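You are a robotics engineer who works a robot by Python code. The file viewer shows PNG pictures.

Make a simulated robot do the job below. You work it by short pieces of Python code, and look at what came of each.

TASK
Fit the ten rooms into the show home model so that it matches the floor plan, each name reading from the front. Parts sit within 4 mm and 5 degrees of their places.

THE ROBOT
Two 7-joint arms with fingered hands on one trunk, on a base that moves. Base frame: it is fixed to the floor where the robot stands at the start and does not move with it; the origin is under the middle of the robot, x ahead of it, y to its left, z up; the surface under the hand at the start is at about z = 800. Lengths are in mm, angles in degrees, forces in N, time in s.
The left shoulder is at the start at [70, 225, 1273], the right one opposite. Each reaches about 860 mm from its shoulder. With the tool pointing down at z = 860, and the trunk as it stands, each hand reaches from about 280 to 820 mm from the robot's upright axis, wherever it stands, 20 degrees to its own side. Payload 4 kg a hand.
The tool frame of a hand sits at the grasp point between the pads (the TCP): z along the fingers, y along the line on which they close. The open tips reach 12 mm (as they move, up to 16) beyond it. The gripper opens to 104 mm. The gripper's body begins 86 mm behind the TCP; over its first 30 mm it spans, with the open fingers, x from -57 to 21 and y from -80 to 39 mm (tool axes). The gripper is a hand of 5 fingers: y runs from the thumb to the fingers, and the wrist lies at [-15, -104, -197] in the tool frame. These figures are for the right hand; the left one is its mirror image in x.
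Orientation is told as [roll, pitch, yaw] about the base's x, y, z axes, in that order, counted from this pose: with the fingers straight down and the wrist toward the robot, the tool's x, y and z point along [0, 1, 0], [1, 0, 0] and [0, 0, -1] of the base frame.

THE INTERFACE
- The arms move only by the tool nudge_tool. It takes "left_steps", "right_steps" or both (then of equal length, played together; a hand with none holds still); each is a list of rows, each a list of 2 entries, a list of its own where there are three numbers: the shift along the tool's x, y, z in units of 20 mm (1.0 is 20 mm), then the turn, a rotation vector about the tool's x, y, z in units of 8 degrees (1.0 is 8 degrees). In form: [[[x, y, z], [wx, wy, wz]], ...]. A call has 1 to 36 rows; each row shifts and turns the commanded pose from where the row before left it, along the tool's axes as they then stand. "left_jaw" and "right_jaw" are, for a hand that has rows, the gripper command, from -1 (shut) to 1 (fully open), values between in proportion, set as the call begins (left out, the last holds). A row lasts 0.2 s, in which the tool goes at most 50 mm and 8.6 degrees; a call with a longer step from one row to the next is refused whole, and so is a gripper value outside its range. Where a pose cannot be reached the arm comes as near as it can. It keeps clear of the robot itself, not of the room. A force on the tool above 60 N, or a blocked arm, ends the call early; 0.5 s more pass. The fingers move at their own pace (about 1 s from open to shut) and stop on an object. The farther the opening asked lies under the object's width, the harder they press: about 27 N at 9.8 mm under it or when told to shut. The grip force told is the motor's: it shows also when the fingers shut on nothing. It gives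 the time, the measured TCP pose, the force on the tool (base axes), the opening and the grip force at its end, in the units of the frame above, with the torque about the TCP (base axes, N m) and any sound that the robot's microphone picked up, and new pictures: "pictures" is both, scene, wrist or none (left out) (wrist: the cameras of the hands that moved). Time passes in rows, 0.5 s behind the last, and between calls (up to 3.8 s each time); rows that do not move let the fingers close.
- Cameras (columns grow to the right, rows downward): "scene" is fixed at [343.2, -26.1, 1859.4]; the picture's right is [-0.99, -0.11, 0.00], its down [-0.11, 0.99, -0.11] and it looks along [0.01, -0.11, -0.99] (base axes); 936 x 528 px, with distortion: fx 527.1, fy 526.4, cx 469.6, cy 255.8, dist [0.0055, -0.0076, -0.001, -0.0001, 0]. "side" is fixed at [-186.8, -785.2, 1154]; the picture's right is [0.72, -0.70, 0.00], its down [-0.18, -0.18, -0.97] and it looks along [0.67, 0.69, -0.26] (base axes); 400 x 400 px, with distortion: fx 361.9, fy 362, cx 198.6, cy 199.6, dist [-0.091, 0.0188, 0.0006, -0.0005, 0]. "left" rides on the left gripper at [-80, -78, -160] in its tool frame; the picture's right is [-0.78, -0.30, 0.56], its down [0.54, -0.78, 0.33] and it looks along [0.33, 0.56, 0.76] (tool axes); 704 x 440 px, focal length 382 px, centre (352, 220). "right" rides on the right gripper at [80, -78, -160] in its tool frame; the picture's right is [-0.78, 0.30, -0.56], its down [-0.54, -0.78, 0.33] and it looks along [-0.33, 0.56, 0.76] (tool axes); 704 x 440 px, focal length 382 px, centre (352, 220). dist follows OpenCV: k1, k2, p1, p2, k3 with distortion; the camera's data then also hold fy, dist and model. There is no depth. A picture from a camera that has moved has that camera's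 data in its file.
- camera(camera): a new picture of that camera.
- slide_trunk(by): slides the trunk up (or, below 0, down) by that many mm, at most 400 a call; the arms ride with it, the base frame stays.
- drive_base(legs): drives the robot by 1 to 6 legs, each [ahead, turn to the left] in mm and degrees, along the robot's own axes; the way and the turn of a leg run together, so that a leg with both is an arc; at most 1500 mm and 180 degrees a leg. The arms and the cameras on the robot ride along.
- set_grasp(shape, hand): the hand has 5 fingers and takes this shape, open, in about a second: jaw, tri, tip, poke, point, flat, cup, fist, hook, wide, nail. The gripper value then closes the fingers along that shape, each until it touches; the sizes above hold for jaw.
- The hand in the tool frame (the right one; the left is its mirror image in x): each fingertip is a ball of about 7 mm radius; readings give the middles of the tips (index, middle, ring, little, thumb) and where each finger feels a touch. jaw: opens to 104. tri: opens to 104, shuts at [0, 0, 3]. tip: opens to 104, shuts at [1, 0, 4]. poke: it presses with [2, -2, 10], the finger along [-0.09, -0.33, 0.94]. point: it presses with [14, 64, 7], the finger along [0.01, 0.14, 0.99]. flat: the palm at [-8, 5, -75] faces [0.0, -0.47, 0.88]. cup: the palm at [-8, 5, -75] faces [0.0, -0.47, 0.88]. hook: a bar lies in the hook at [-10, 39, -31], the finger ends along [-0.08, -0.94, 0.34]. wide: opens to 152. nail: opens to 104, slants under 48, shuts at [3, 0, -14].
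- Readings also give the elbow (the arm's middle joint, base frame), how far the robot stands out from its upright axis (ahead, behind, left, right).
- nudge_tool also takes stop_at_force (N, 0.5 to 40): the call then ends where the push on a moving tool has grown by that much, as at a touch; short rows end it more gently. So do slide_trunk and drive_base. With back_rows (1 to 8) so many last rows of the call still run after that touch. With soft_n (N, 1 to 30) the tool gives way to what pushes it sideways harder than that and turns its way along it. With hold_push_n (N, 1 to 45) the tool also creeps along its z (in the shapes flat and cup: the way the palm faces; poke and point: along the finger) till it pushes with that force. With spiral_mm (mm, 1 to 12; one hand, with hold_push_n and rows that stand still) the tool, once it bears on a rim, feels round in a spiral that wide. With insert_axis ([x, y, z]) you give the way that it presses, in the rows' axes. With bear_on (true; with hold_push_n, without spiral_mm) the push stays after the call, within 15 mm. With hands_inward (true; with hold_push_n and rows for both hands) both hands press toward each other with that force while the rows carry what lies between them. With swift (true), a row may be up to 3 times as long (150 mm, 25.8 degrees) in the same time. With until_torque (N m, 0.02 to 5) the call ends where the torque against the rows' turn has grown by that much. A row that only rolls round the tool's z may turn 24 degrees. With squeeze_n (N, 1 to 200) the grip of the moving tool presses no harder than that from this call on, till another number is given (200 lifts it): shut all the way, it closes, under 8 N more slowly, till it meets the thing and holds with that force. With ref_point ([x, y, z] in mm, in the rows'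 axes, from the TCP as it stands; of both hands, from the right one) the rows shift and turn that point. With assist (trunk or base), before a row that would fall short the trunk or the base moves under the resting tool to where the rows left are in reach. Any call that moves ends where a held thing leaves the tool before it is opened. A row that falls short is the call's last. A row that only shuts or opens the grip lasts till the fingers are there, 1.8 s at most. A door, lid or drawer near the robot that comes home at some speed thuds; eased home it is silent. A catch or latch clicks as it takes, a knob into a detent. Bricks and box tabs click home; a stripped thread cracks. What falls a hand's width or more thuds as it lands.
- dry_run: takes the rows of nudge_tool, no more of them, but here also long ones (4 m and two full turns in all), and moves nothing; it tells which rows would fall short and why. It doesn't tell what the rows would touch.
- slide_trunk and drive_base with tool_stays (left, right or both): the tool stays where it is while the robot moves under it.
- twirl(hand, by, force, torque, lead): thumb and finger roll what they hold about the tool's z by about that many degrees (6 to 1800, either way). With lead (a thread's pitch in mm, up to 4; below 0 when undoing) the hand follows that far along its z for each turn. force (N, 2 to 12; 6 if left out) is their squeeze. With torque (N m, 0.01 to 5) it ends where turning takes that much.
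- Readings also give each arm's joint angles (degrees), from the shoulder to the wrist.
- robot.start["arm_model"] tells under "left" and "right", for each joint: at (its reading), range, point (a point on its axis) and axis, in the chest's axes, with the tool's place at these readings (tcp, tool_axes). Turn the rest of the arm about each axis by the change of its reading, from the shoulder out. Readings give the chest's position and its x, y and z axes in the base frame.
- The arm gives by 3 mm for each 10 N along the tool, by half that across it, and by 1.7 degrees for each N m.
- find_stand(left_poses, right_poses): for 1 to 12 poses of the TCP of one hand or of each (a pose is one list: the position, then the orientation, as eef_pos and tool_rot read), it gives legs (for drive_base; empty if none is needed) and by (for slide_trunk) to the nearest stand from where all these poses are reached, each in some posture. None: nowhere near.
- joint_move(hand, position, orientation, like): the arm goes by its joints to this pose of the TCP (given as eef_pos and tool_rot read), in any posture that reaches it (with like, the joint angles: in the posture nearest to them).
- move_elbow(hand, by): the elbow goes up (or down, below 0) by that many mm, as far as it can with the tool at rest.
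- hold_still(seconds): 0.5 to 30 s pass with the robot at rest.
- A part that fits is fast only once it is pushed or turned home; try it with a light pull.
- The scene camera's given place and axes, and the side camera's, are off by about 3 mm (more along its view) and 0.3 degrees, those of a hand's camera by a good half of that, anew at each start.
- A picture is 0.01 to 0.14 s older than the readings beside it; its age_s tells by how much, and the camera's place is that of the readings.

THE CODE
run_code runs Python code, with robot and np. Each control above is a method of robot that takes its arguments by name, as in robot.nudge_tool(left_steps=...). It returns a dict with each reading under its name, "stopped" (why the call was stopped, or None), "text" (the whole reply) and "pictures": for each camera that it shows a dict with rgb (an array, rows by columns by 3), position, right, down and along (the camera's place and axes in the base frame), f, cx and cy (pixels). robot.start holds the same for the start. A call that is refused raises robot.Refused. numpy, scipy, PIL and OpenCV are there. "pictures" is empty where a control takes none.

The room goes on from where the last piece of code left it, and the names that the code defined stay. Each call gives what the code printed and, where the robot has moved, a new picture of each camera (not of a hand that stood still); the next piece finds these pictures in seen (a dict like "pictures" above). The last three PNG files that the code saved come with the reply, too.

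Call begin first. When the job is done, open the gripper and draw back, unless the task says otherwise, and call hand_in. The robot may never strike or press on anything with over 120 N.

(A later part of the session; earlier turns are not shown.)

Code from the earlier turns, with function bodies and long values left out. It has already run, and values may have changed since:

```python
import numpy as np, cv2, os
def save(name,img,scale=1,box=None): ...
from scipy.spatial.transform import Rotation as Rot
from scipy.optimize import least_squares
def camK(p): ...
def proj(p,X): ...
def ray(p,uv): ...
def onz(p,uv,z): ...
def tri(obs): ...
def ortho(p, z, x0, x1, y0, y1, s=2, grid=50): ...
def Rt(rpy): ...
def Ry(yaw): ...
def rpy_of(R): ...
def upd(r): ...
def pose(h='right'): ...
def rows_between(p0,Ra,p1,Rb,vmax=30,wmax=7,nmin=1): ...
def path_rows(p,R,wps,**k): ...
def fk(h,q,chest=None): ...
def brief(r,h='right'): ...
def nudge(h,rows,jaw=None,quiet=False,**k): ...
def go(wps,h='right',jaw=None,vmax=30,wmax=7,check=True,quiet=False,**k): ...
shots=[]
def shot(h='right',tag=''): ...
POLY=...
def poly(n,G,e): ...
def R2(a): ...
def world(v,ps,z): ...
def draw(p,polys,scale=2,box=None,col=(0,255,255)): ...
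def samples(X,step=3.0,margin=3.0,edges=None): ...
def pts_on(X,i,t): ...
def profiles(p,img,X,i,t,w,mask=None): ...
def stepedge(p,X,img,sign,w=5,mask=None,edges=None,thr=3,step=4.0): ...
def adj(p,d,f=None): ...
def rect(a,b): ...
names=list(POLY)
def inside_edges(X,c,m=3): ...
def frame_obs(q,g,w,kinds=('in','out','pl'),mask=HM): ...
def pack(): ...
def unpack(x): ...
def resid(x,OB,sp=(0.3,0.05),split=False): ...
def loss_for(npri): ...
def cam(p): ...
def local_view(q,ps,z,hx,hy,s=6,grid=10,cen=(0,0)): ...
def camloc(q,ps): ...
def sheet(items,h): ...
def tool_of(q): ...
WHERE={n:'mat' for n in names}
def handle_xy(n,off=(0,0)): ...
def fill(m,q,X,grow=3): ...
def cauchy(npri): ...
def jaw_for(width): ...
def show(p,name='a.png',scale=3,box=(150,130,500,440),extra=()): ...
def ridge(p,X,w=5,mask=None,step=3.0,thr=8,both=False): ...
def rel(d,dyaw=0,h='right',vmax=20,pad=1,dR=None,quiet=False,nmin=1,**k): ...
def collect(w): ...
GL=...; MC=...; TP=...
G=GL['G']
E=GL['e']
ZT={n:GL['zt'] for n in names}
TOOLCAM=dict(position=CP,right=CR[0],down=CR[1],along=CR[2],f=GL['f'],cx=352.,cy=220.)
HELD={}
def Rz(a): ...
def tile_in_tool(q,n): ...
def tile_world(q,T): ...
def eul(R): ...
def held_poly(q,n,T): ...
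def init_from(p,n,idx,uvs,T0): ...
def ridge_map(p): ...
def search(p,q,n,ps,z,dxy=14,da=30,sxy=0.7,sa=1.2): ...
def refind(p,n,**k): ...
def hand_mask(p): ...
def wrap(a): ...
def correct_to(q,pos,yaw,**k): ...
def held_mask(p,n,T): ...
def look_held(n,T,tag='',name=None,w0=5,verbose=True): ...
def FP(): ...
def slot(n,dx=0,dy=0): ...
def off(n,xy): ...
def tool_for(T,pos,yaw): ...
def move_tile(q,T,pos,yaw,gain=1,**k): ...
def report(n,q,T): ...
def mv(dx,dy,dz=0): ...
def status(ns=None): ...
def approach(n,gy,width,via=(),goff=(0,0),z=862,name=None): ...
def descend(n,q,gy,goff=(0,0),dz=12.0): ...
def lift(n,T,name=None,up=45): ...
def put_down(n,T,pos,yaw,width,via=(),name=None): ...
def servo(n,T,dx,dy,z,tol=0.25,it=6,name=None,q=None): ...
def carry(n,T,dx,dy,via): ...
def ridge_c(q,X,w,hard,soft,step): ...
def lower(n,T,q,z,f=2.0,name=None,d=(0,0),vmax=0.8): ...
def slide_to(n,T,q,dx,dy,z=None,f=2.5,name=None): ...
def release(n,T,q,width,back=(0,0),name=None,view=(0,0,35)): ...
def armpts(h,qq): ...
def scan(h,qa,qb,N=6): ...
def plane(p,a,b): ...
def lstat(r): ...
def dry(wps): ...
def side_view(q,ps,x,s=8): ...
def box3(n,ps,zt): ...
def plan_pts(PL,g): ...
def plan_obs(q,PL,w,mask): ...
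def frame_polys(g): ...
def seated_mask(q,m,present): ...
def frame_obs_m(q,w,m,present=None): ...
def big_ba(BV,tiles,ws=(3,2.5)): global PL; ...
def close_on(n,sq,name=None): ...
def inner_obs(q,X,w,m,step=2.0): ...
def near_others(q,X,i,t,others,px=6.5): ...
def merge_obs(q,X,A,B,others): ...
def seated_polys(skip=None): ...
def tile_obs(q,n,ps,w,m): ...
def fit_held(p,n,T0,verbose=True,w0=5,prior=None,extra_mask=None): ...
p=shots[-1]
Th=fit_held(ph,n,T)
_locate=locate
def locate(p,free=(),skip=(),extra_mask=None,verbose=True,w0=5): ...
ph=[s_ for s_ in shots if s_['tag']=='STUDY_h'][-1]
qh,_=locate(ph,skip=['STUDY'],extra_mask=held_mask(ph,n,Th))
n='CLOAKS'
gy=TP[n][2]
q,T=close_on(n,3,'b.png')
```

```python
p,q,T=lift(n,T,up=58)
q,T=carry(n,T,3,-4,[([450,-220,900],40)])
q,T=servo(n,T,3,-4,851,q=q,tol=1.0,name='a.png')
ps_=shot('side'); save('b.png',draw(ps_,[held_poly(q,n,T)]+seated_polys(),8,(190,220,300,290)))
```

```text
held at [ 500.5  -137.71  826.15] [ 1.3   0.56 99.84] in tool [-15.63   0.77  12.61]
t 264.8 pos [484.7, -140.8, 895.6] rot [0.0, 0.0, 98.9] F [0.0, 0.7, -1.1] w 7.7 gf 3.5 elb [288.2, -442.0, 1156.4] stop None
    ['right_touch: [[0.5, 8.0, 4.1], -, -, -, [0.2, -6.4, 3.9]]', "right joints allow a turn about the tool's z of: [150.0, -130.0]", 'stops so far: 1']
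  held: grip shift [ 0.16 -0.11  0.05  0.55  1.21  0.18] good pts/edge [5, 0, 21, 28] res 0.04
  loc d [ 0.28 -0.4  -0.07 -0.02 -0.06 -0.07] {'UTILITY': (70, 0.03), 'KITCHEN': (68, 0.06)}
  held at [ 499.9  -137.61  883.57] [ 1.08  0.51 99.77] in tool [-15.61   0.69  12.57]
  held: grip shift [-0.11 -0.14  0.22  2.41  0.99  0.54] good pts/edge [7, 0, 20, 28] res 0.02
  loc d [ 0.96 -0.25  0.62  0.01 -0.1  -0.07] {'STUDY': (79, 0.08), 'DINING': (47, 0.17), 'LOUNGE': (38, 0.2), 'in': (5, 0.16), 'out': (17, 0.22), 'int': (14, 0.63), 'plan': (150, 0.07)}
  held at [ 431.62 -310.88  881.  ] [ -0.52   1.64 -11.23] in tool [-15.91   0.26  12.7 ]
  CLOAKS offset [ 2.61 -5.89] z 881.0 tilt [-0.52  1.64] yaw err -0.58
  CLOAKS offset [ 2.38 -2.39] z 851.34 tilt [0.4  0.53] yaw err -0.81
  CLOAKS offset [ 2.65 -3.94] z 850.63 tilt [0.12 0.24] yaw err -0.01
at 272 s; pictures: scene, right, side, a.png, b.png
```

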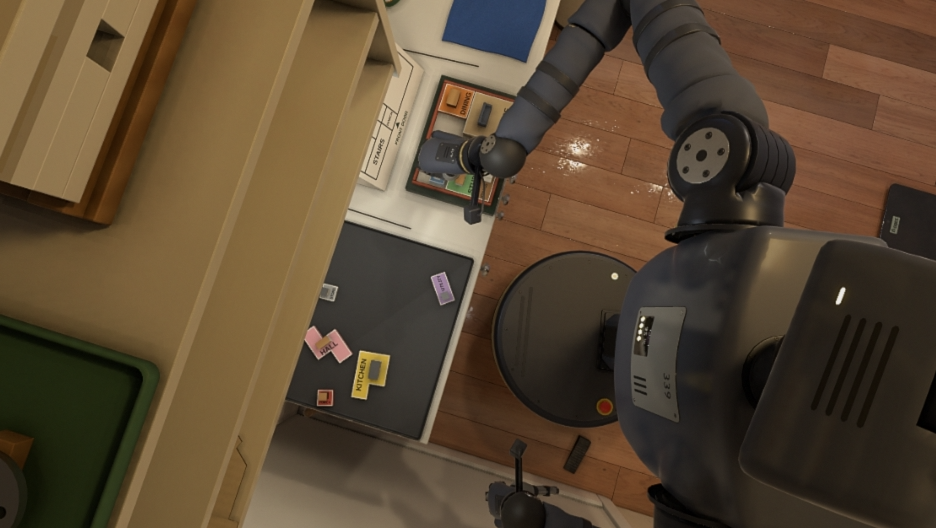

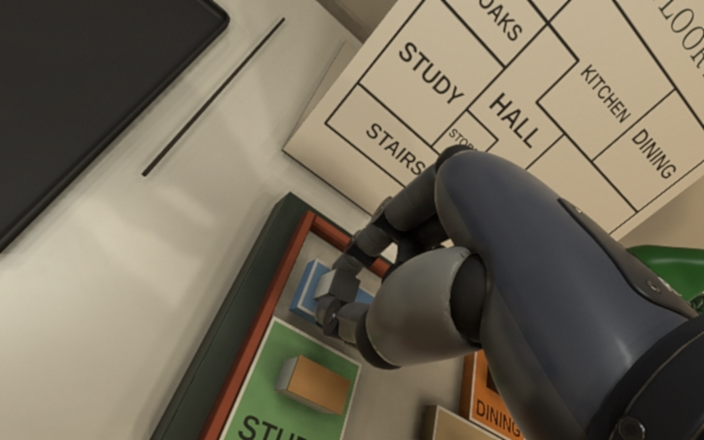

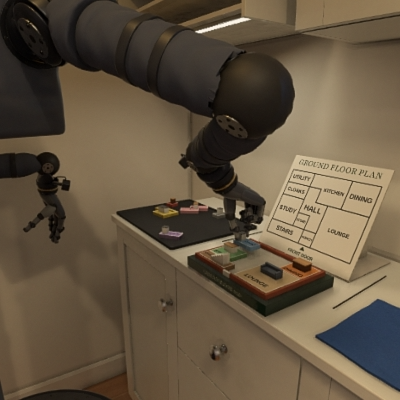

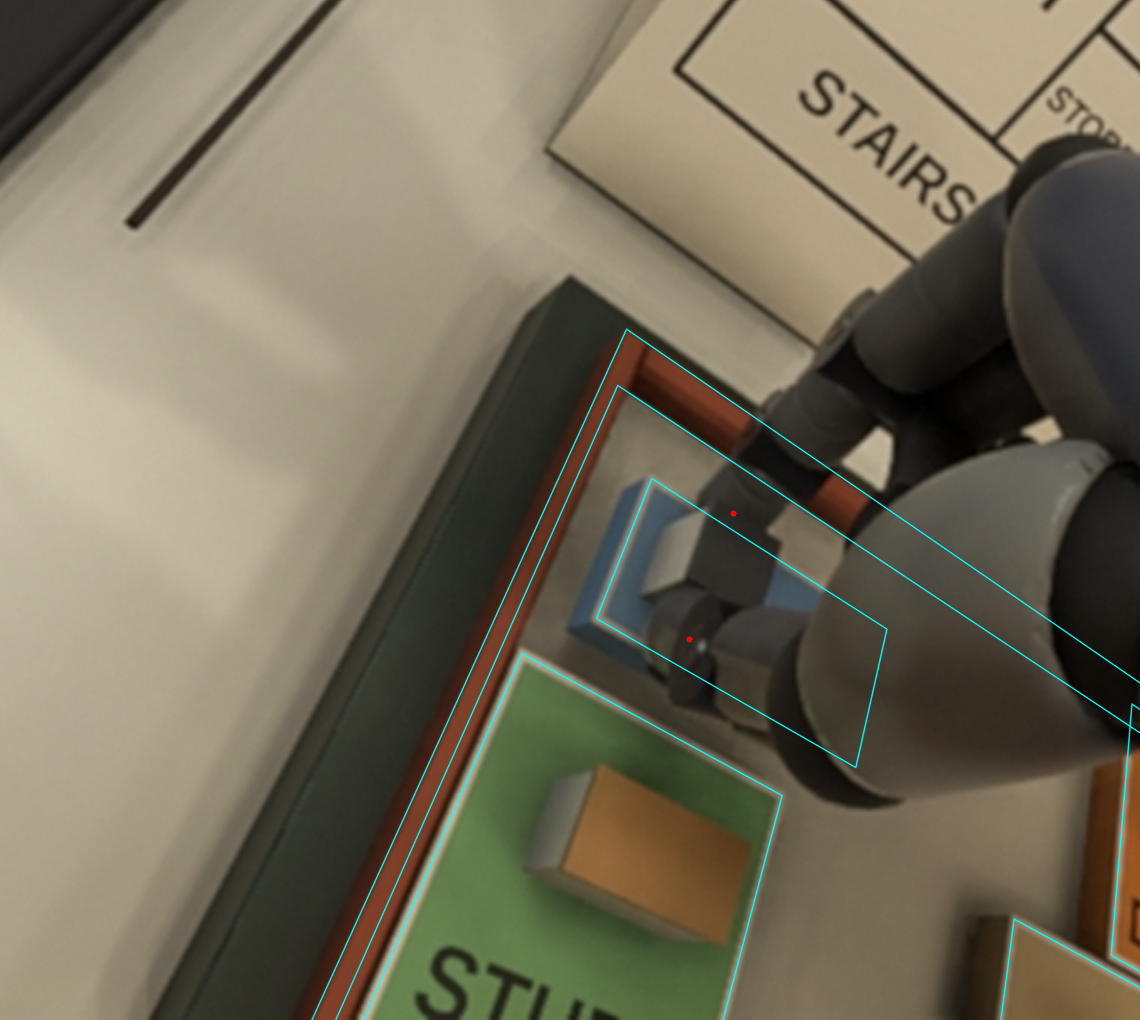

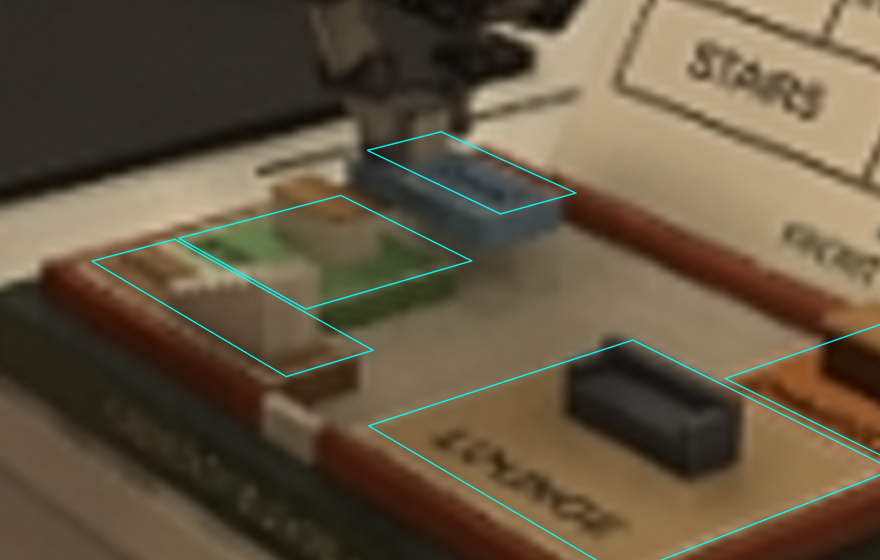

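```python
q,T=lower(n,T,q,836.5,vmax=1.0,f=1.5)
q,T=slide_to(n,T,q,-1.6,0.3,836.5,f=1.5)
q,T=slide_to(n,T,q,-2.7,1.2,836.3,f=1.5,name='a.png')
```

```text
CLOAKS offset [ 4.02 -5.17] z 837.4 tilt [0.19 0.12] yaw err 0.06
    F [-0.27, 0.35, -0.34] [7, 0, 17, 28]
  CLOAKS offset [-1.63  0.53] z 837.31 tilt [-0.86 -0.48] yaw err -0.01
    F [-0.4, -0.45, 0.21] [2, 0, 18, 28]
t 280.0 pos [429.0, -287.1, 847.8] rot [-1.1, -2.8, -10.3] F [0.8, -0.9, -0.2] w 5.4 gf 3.4 elb [154.3, -517.7, 1150.9] stop stopped in row 4 (right hand): the force on the tool changed by as much as was asked; the commanded pose now lies on the row's line, as far along as the tool got
    ['right_touch: [[-0.6, 7.8, 4.6], -, -, -, [-0.9, -5.9, 3.2]]', "right joints allow a turn about the tool's z of: [100.0, -50.0]", 'stops so far: 1', "stopped in row 4 (right hand): the force on the tool changed by as much as was asked; the commanded pose now lies on the row's line, as far along as the tool got"]
  CLOAKS offset [-1.96  0.49] z 837.38 tilt [-1.03 -0.49] yaw err -0.23
    F [0.8, -0.9, -0.2] [3, 0, 19, 28]
at 280 s; pictures: scene, right, side, a.png
```

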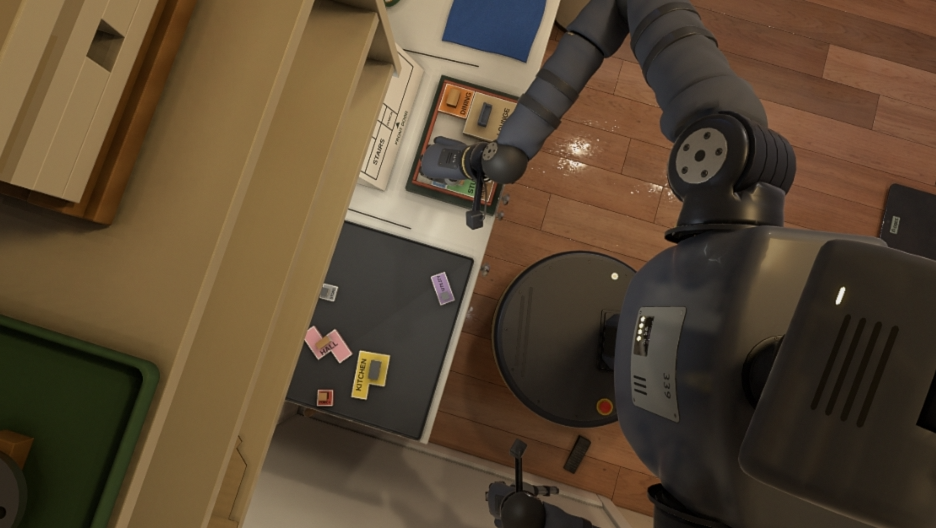

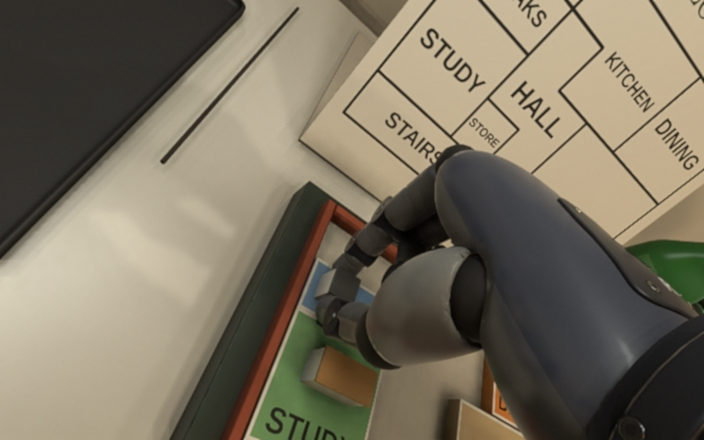

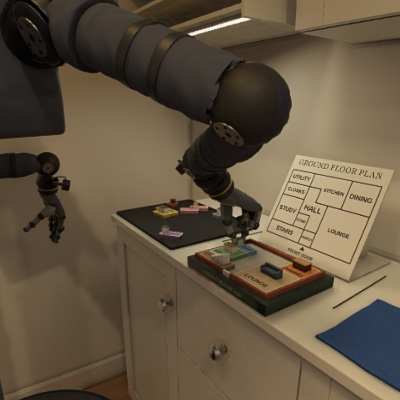

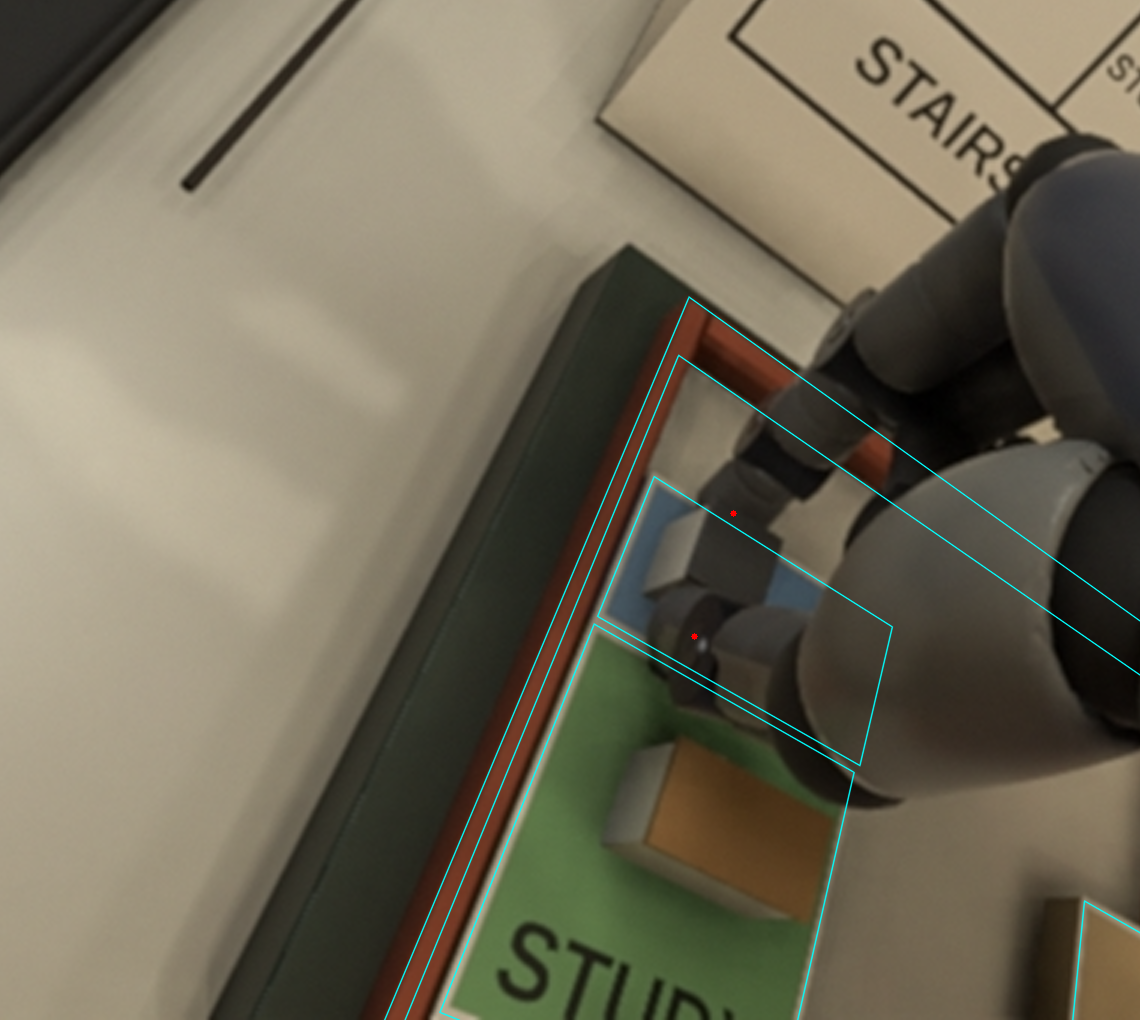

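```python
q=release(n,T,q,22,back=(0.3,-0.3),name='a.png',view=(-30,-85,40))
n='UTILITY'; gy=TP[n][2]+90
q=approach(n,gy,31,via=[([400,-200,915],55)])
gy=TP[n][2]+90; q=descend(n,q,gy,dz=12.3)
q,T=close_on(n,3,'b.png')
```

```text
loc d [ 1.71 -0.86 -1.17 -0.02 -0.1   0.06] {'CLOAKS': (75, 0.1), 'STUDY': (115, 0.29), 'STAIRS': (113, 0.13), 'DINING': (17, 0.04), 'LOUNGE': (40, 0.09), 'in': (36, 0.03), 'out': (77, 0.08), 'plan': (153, 0.05)}
  found CLOAKS [ 428.45 -303.74  -10.82] score 23.0 moved [0.14 0.02 0.05]
   CLOAKS offset [-1.83  0.54] yaw err -0.17
   STUDY offset [-1.2   0.54] yaw err -0.03
   STAIRS offset [-0.59  0.56] yaw err -0.01
   DINING offset [ 0.47 -0.35] yaw err 0.05
   LOUNGE offset [-0.72 -0.43] yaw err 0.02
  loc d [-0.1   0.06  0.14  0.    0.01 -0.  ] {'UTILITY': (58, 0.03)}
  found UTILITY [404.41 -76.73  25.92] score 18.6 moved [ 1.03 -1.16 -0.02]
t 290.6 pos [399.3, -59.1, 860.6] rot [-0.1, 0.0, 115.9] F [-0.5, -0.4, 0.4] w 32.0 gf 0.1 elb [298.5, -408.1, 1119.5] stop None
    ["right joints allow a turn about the tool's z of: [170.0, -150.0]", 'stops so far: 1']
  err above [-0.95  0.33  1.06]
  err down [-0.28 -0.88  0.25] [-5.000e-02  1.600e-01  1.163e+02]
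t 295.1 pos [396.5, -62.0, 830.2] rot [0.0, 0.2, 116.3] F [0.4, -0.2, 0.9] w 8.4 gf 2.8 elb [291.9, -398.6, 1108.0] stop None
    ['left_mean force: [-0.05, 0.03, 0.11]', 'right_mean force: [0.05, 0.0, 0.08]', 'right_touch: [[0.6, 5.2, 3.2], -, -, -, [0.6, -9.1, 3.9]]', "right joints allow a turn about the tool's z of: [180.0, -150.0]", 'stops so far: 1']
  tips [[0.1, 9.3, 4.1], [-9.2, -3.7, -50.4], [-24.5, -7.1, -59.0], [-36.2, -8.6, -65.2], [0.3, -15.0, 2.7]]
  loc d [-0.1   0.06  0.13  0.    0.01 -0.  ] {'UTILITY': (57, 0.02)}
  found UTILITY [404.4  -78.38  27.36] score 17.0 moved [-0.01 -1.66  1.44]
at 295 s; pictures: scene, right, side, a.png, b.png
```

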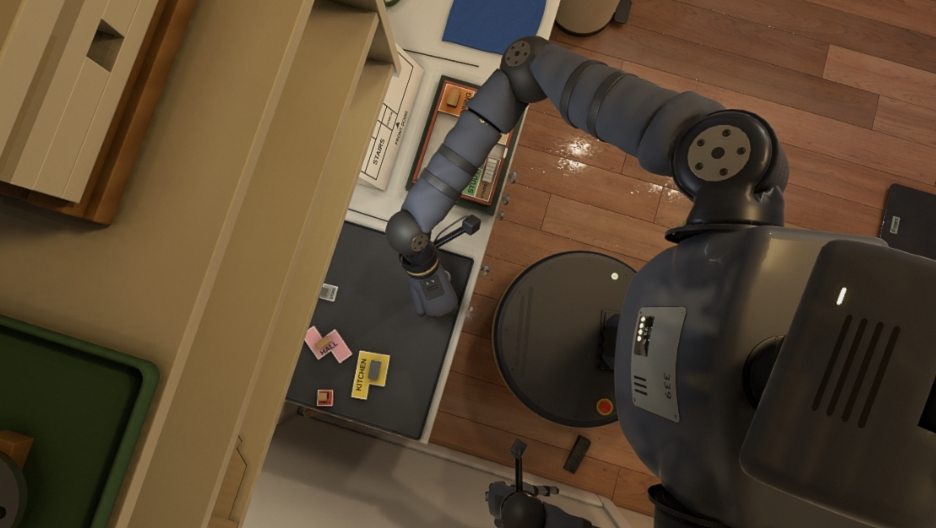

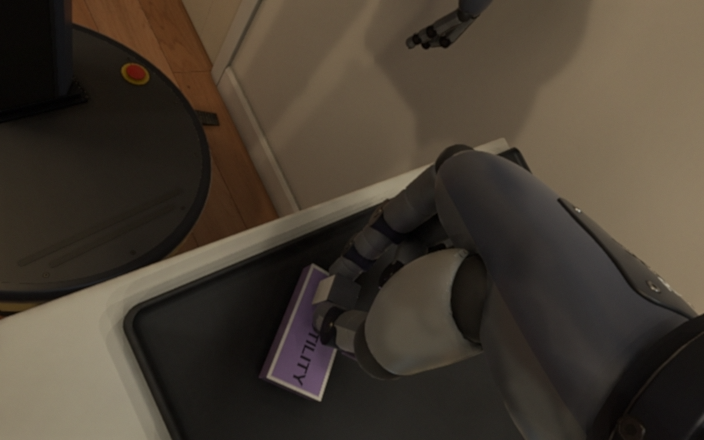

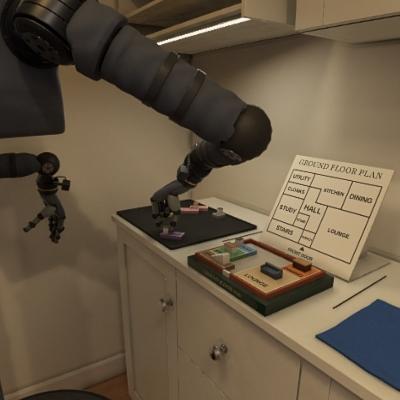

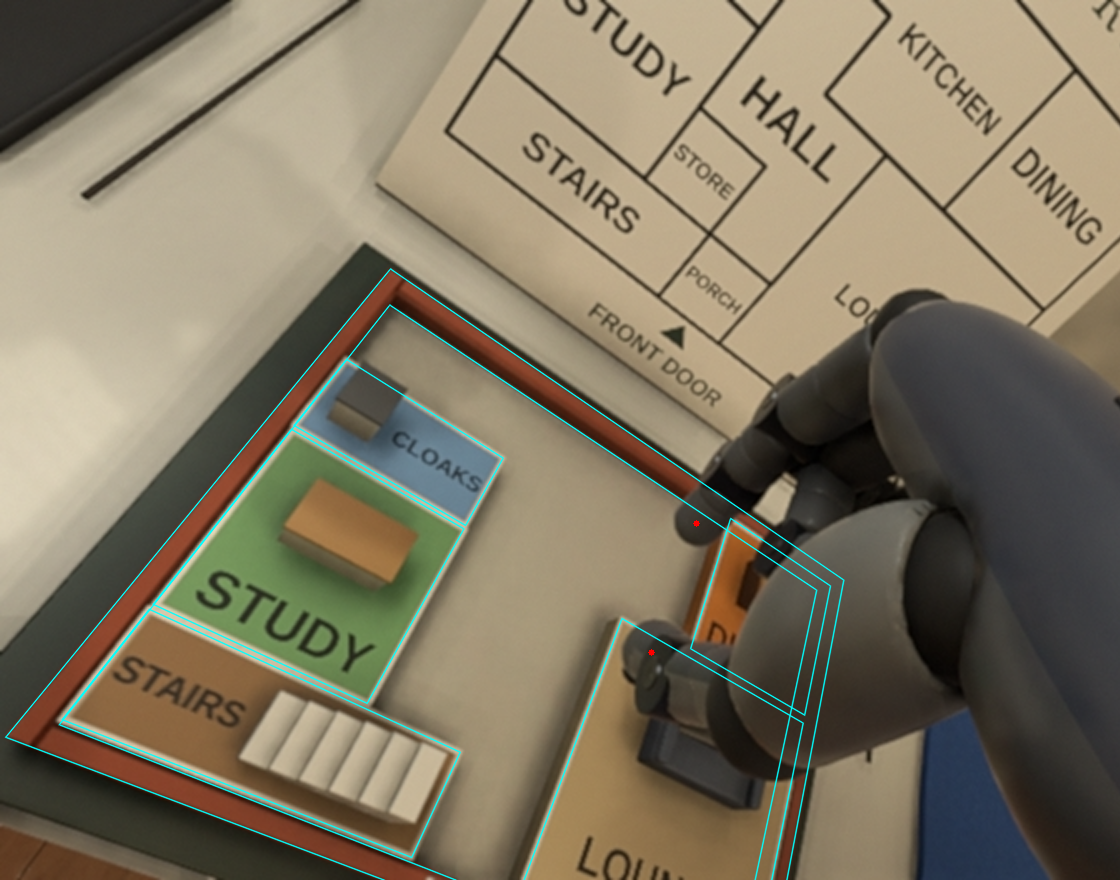

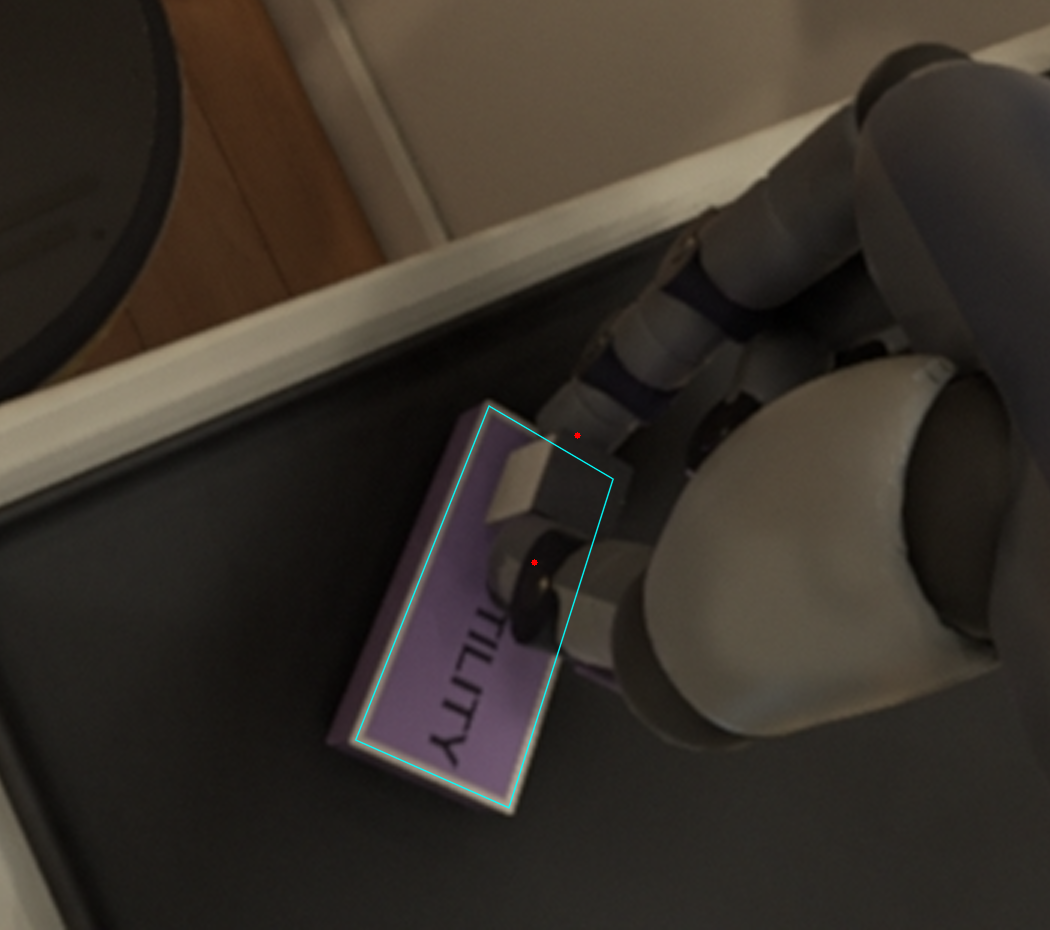

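```python
p,q,T=lift(n,T,up=58)
q,T=carry(n,T,-0.9,-4,[([420,-200,900],90)])
q,T=servo(n,T,-0.9,-4,849,q=q,tol=0.4,name='a.png')
```

```text
held at [405.32 -79.43 825.45] [ 0.16  0.5  27.52] in tool [ -0.21 -19.08  13.01]
t 297.8 pos [395.0, -61.1, 897.0] rot [-0.1, 0.2, 116.3] F [0.5, 0.1, -0.4] w 8.1 gf 2.5 elb [301.0, -415.4, 1139.0] stop None
    ['right_touch: [[0.9, 5.8, 4.5], -, -, -, [-0.2, -9.5, 2.5]]', "right joints allow a turn about the tool's z of: [140.0, -150.0]", 'stops so far: 1']
  held: grip shift [ 0.11  0.1   0.19 -0.    0.58 -0.27] good pts/edge [58, 28, 25, 9] res 0.02
  loc d [-0.14  0.01  0.04 -0.    0.02 -0.01] {'HALL': (18, 0.05)}
  held at [405.39 -78.32 883.41] [-1.000e-02  5.800e-01  2.757e+01] in tool [ -0.22 -19.06  13.08]
  held: grip shift [ 0.22  0.06 -0.11 -0.35  0.36 -0.41] good pts/edge [58, 28, 0, 0] res 0.02
  loc d [ 0.89 -0.5  -0.62 -0.04  0.02  0.04] {'CLOAKS': (67, 0.13), 'STUDY': (116, 0.34), 'STAIRS': (85, 0.14), 'in': (7, 0.09), 'out': (52, 0.33), 'plan': (8, 0.21)}
  held at [ 457.88 -315.26  879.41] [  0.33   0.3  -10.65] in tool [ -0.2  -19.04  12.9 ]
  UTILITY offset [-0.81 -5.34] z 879.41 tilt [0.33 0.3 ] yaw err -0.0
  UTILITY offset [-0.36 -3.48] z 847.9 tilt [-0.18  0.13] yaw err -0.15
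  UTILITY offset [-1.18 -3.46] z 848.54 tilt [-0.09  0.1 ] yaw err -0.13
  UTILITY offset [-0.84 -4.6 ] z 849.45 tilt [-0.19  0.1 ] yaw err -0.21
  UTILITY offset [-0.37 -4.01] z 848.77 tilt [-0.25  0.13] yaw err -0.22
  UTILITY offset [-1.18 -4.53] z 848.44 tilt [-0.18  0.11] yaw err -0.13
  not converged
at 307 s; pictures: scene, right, side, a.png
```

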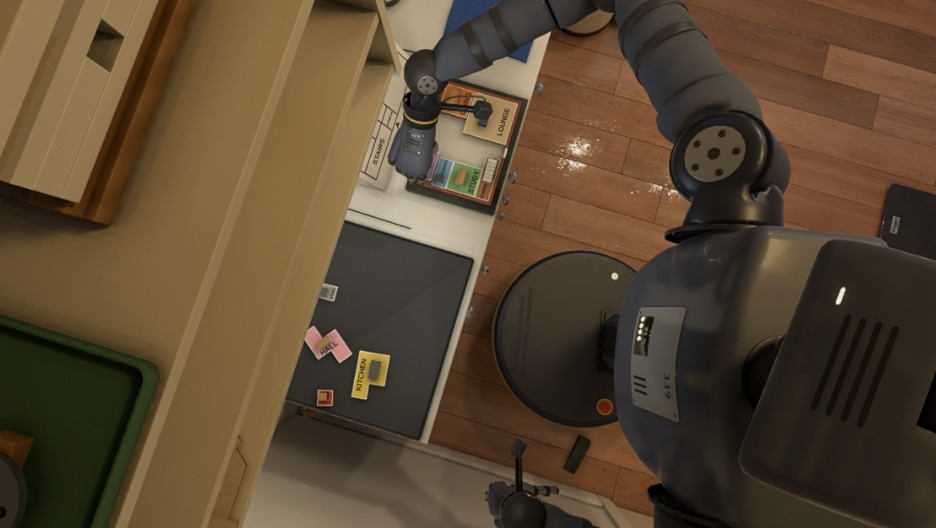

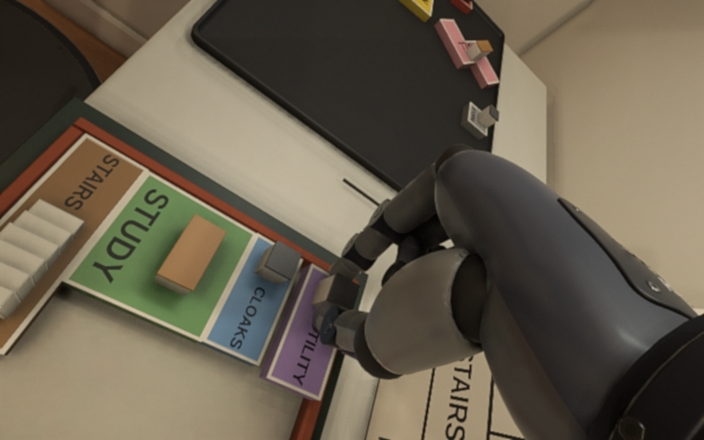

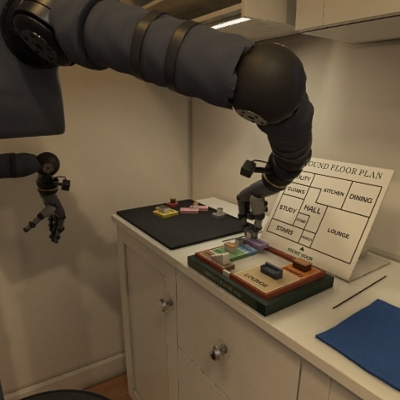

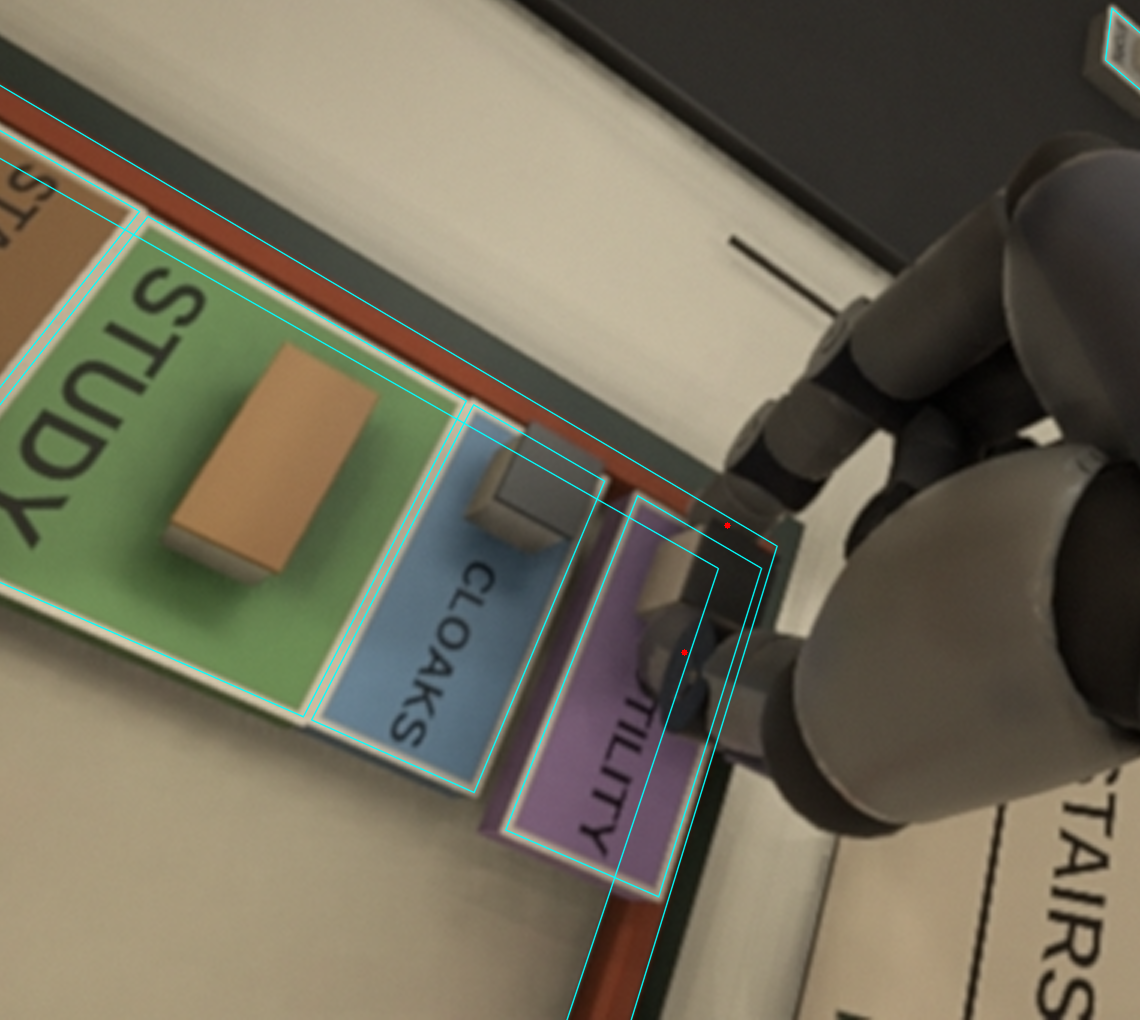

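```python
def remeasure(p,verbose=True):
    seated=[k for k in names if WHERE[k]=='model']
    q,fp=locate(p,free=seated,w0=3,verbose=verbose)
    for k in seated:
        if k in p['info'] and p['info'][k][0]>=45: TP[k]=list(fp[k])
    status(); return q
q,T=lower(n,T,q,844,vmax=0.8,f=1.5,d=(0.25,0))
t_,_=tile_world(q,T)
if t_[2]<845.3:
    q,T=lower(n,T,q,836.5,vmax=0.8,f=1.5)
    q,T=slide_to(n,T,q,0.0,0.3,836.5,f=1.5)
    q,T=slide_to(n,T,q,0.3,1.3,836.3,f=1.5,name='a.png')
```

```text
UTILITY offset [-1.21 -3.52] z 844.82 tilt [-0.15  0.4 ] yaw err -0.19
    F [0.18, -0.06, -0.01] [58, 28, 24, 10]
  UTILITY offset [-0.58 -4.03] z 836.88 tilt [-0.14  0.22] yaw err -0.13
    F [-0.01, 0.27, 0.13] [58, 28, 24, 10]
t 312.8 pos [462.2, -295.0, 848.0] rot [-0.2, 0.2, 78.0] F [-0.1, -0.4, 1.2] w 8.0 gf 3.2 elb [190.7, -510.4, 1167.4] stop stopped in row 3 (right hand): the force on the tool changed by as much as was asked; the commanded pose now lies on the row's line, as far along as the tool got
    ['right_touch: [[1.8, 4.7, 4.0], -, -, -, [-0.4, -9.0, 3.4]]', "right joints allow a turn about the tool's z of: [30.0, -140.0]", 'stops so far: 1', "stopped in row 3 (right hand): the force on the tool changed by as much as was asked; the commanded pose now lies on the row's line, as far along as the tool got"]
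  UTILITY offset [-0.55 -3.09] z 836.84 tilt [-0.16  0.28] yaw err -0.1
    F [-0.1, -0.4, 1.2] [58, 28, 24, 10]
t 313.9 pos [462.2, -294.6, 847.9] rot [-0.2, 0.2, 78.0] F [1.1, -1.3, 1.0] w 8.0 gf 3.3 elb [193.5, -511.8, 1166.8] stop stopped in row 3 (right hand): the force on the tool changed by as much as was asked; the commanded pose now lies on the row's line, as far along as the tool got
    ['right_touch: [[1.1, 5.4, 3.6], -, -, -, [0.7, -8.8, 2.8]]', "right joints allow a turn about the tool's z of: [30.0, -140.0]", 'stops so far: 1', "stopped in row 3 (right hand): the force on the tool changed by as much as was asked; the commanded pose now lies on the row's line, as far along as the tool got"]
  UTILITY offset [-0.54 -2.78] z 836.78 tilt [-0.18  0.27] yaw err -0.02
    F [1.1, -1.3, 1.0] [58, 28, 24, 10]
at 314 s; pictures: scene, right, side, a.png
```

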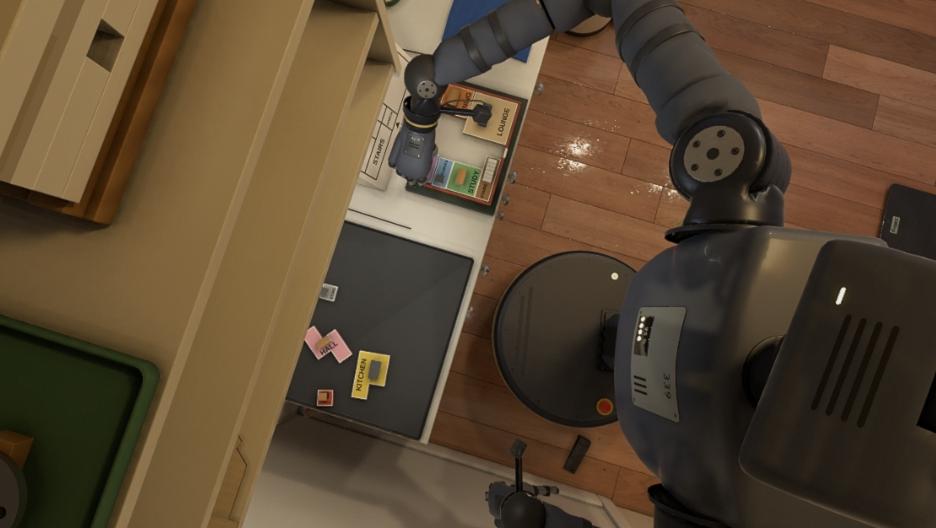

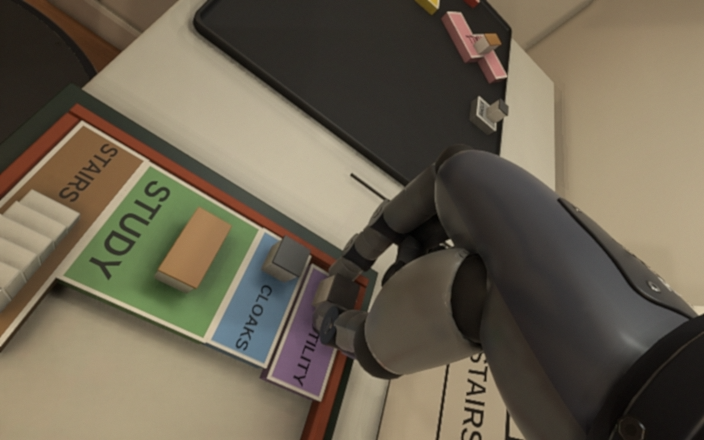

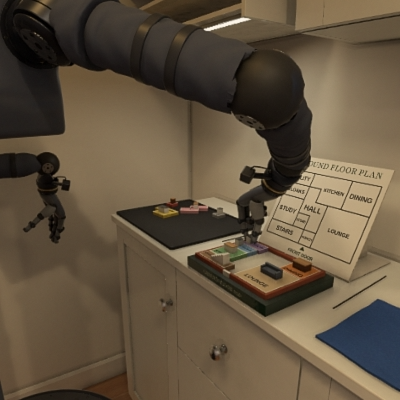

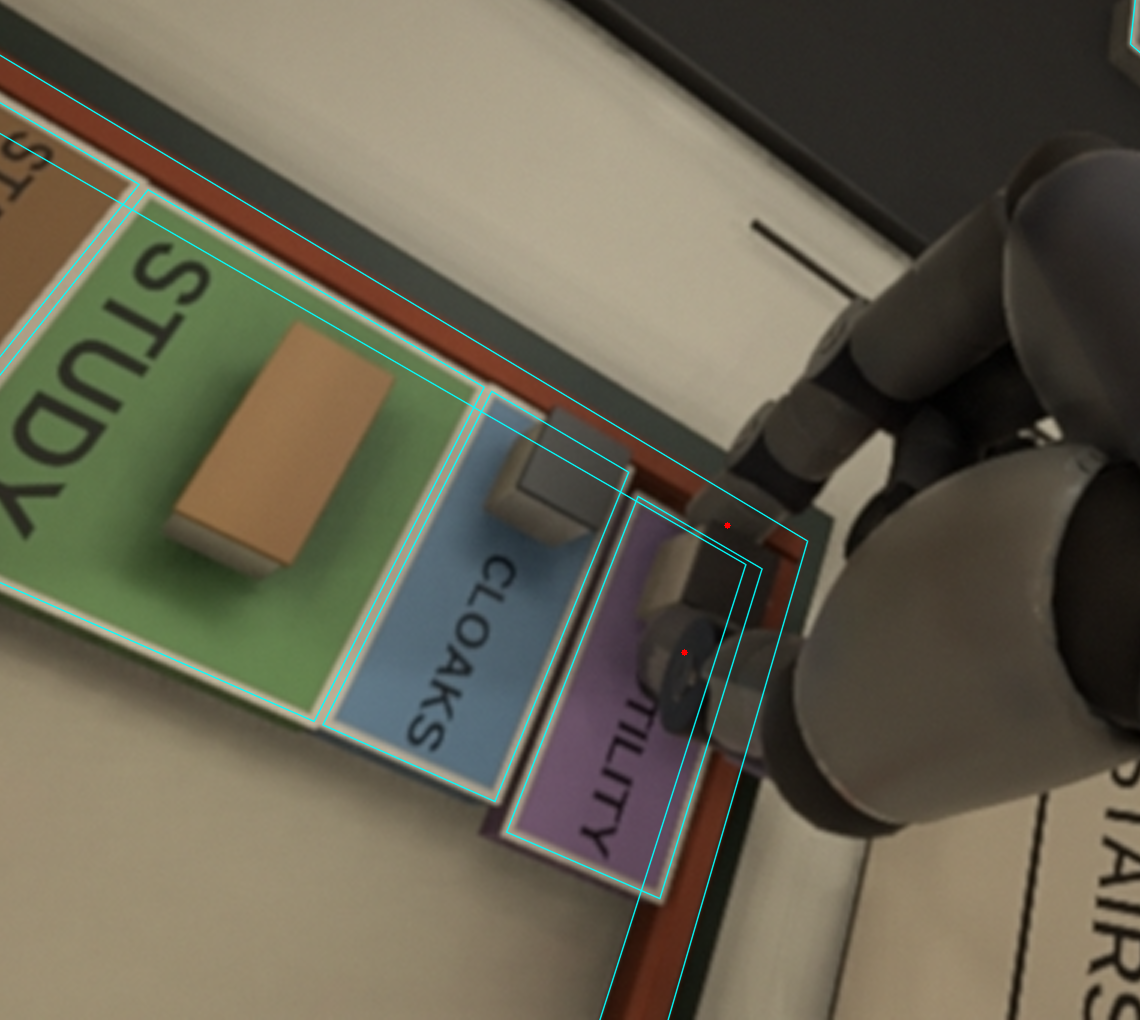

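```python
q,T=slide_to(n,T,q,0.0,0.4,837.4,f=2.5)
q,T=slide_to(n,T,q,0.3,1.3,836.7,f=2.5)
```

```text
UTILITY offset [-1.07 -1.  ] z 836.7 tilt [-0.12  0.27] yaw err 0.06
    F [0.46, -0.1, 1.02] [58, 28, 25, 10]
  UTILITY offset [0.29 0.65] z 837.15 tilt [-0.96  0.45] yaw err -0.05
    F [-0.84, -1.78, 1.09] [57, 28, 25, 9]
at 317 s; pictures: scene, right, side
```

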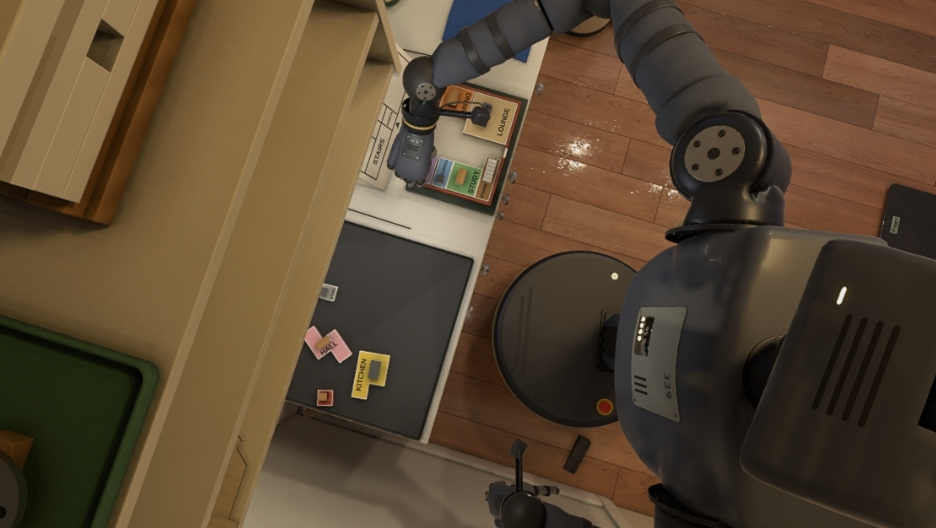

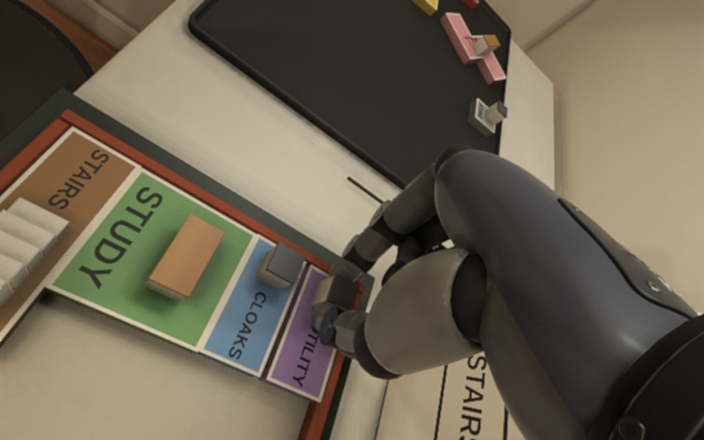

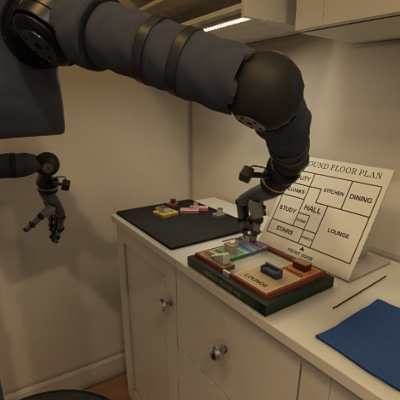

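```python
q=release(n,T,q,23,back=(-0.2,-0.4),view=(-20,-30,40))
def survey(name=None,pos=(385,-400,925),yaw=-10):
    go([(list(pos),yaw)],quiet=True); upd(robot.hold_still(seconds=0.5)); p=shot(tag='survey'); q=remeasure(p)
    if name: show(p,name,3,(0,30,440,440),extra=list(frame_polys(GL).values())[1:2])
    return q
q=survey('a.png')
r=upd(robot.set_grasp(shape='tri',hand='right'))
n='KITCHEN'; gy=TP[n][2]
q=approach(n,gy,35,via=[([430,-150,915],0)])
gy=TP[n][2]; q=descend(n,q,gy,dz=12.5)
q,T=close_on(n,6,'b.png')
```

```text
loc d [ 0.2  -0.35 -0.37 -0.04  0.04  0.03] {'UTILITY': (49, 0.03), 'CLOAKS': (67, 0.13), 'STUDY': (115, 0.29), 'STAIRS': (116, 0.14), 'LOUNGE': (40, 0.03), 'in': (15, 0.07), 'out': (80, 0.19), 'plan': (14, 0.22)}
  found UTILITY [ 460.33 -309.67  -10.74] score 15.6 moved [ 0.25 -0.1  -0.05]
   UTILITY offset [0.56 0.6 ] yaw err -0.1
   CLOAKS offset [-1.83  0.54] yaw err -0.17
   STUDY offset [-1.2   0.54] yaw err -0.03
   STAIRS offset [-0.59  0.56] yaw err -0.01
   DINING offset [ 0.47 -0.35] yaw err 0.05
   LOUNGE offset [-0.72 -0.43] yaw err 0.02
  loc d [ 0.34 -0.74  0.42 -0.02 -0.04 -0.05] {'UTILITY': (75, 0.11), 'CLOAKS': (75, 0.15), 'STUDY': (115, 0.07), 'STAIRS': (91, 0.09), 'DINING': (29, 0.01), 'LOUNGE': (73, 0.02), 'in': (22, 0.03), 'out': (93, 0.12), 'plan': (143, 0.06)}
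   UTILITY offset [0.53 0.5 ] yaw err -0.17
   CLOAKS offset [-1.86  0.49] yaw err -0.22
   STUDY offset [-1.2   0.04] yaw err -0.06
   STAIRS offset [-0.63  0.6 ] yaw err 0.01
   DINING offset [ 0.47 -0.35] yaw err 0.05
   LOUNGE offset [-0.79 -0.4 ] yaw err -0.03
  loc d [ 0.97 -0.04  1.02  0.01 -0.09 -0.03] {'PORCH': (34, 0.09), 'HALL': (37, 0.07), 'KITCHEN': (116, 0.05)}
  found KITCHEN [523.11 108.99  -3.22] score 19.0 moved [-0.17  0.06 -0.08]
t 332.2 pos [513.7, 96.3, 861.9] rot [-0.3, 0.0, -2.9] F [-0.8, 0.0, 0.8] w 36.2 gf 0.1 elb [333.3, -211.4, 1075.5] stop None
    ["right joints allow a turn about the tool's z of: [40.0, -140.0]", 'stops so far: 1']
  err above [ 0.18 -1.28 -1.15]
  err down [ 1.16  0.08 -0.86] [-0.26  0.04 -3.42]
  err down [0.53 0.05 0.26]
t 337.4 pos [516.0, 94.4, 828.3] rot [-0.3, 0.0, -3.4] F [0.8, 0.3, 0.5] w 14.0 gf 5.6 elb [325.5, -208.4, 1068.1] stop None
    ['left_mean force: [0.19, -0.11, 0.25]', 'right_mean force: [-0.03, 0.15, 0.1]', 'right_touch: [[8.7, 6.0, 4.4], [-8.6, 7.6, 2.6], -, -, [-0.1, -11.4, 3.2]]', "right joints allow a turn about the tool's z of: [40.0, -70.0]", 'stops so far: 1']
  tips [[8.4, 11.4, 3.3], [-8.5, 11.7, 2.7], [-25.5, -7.2, -59.0], [-36.0, -7.9, -65.9], [-0.6, -17.6, 3.3]]
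  loc d [-0.45  0.19 -0.82  0.02  0.04 -0.01] {'PORCH': (34, 0.03), 'HALL': (39, 0.06), 'KITCHEN': (80, 0.06)}
  found KITCHEN [520.89 109.19  -0.98] score 12.7 moved [-2.22  0.21  2.24]
at 337 s; pictures: scene, right, side, a.png, b.png
```

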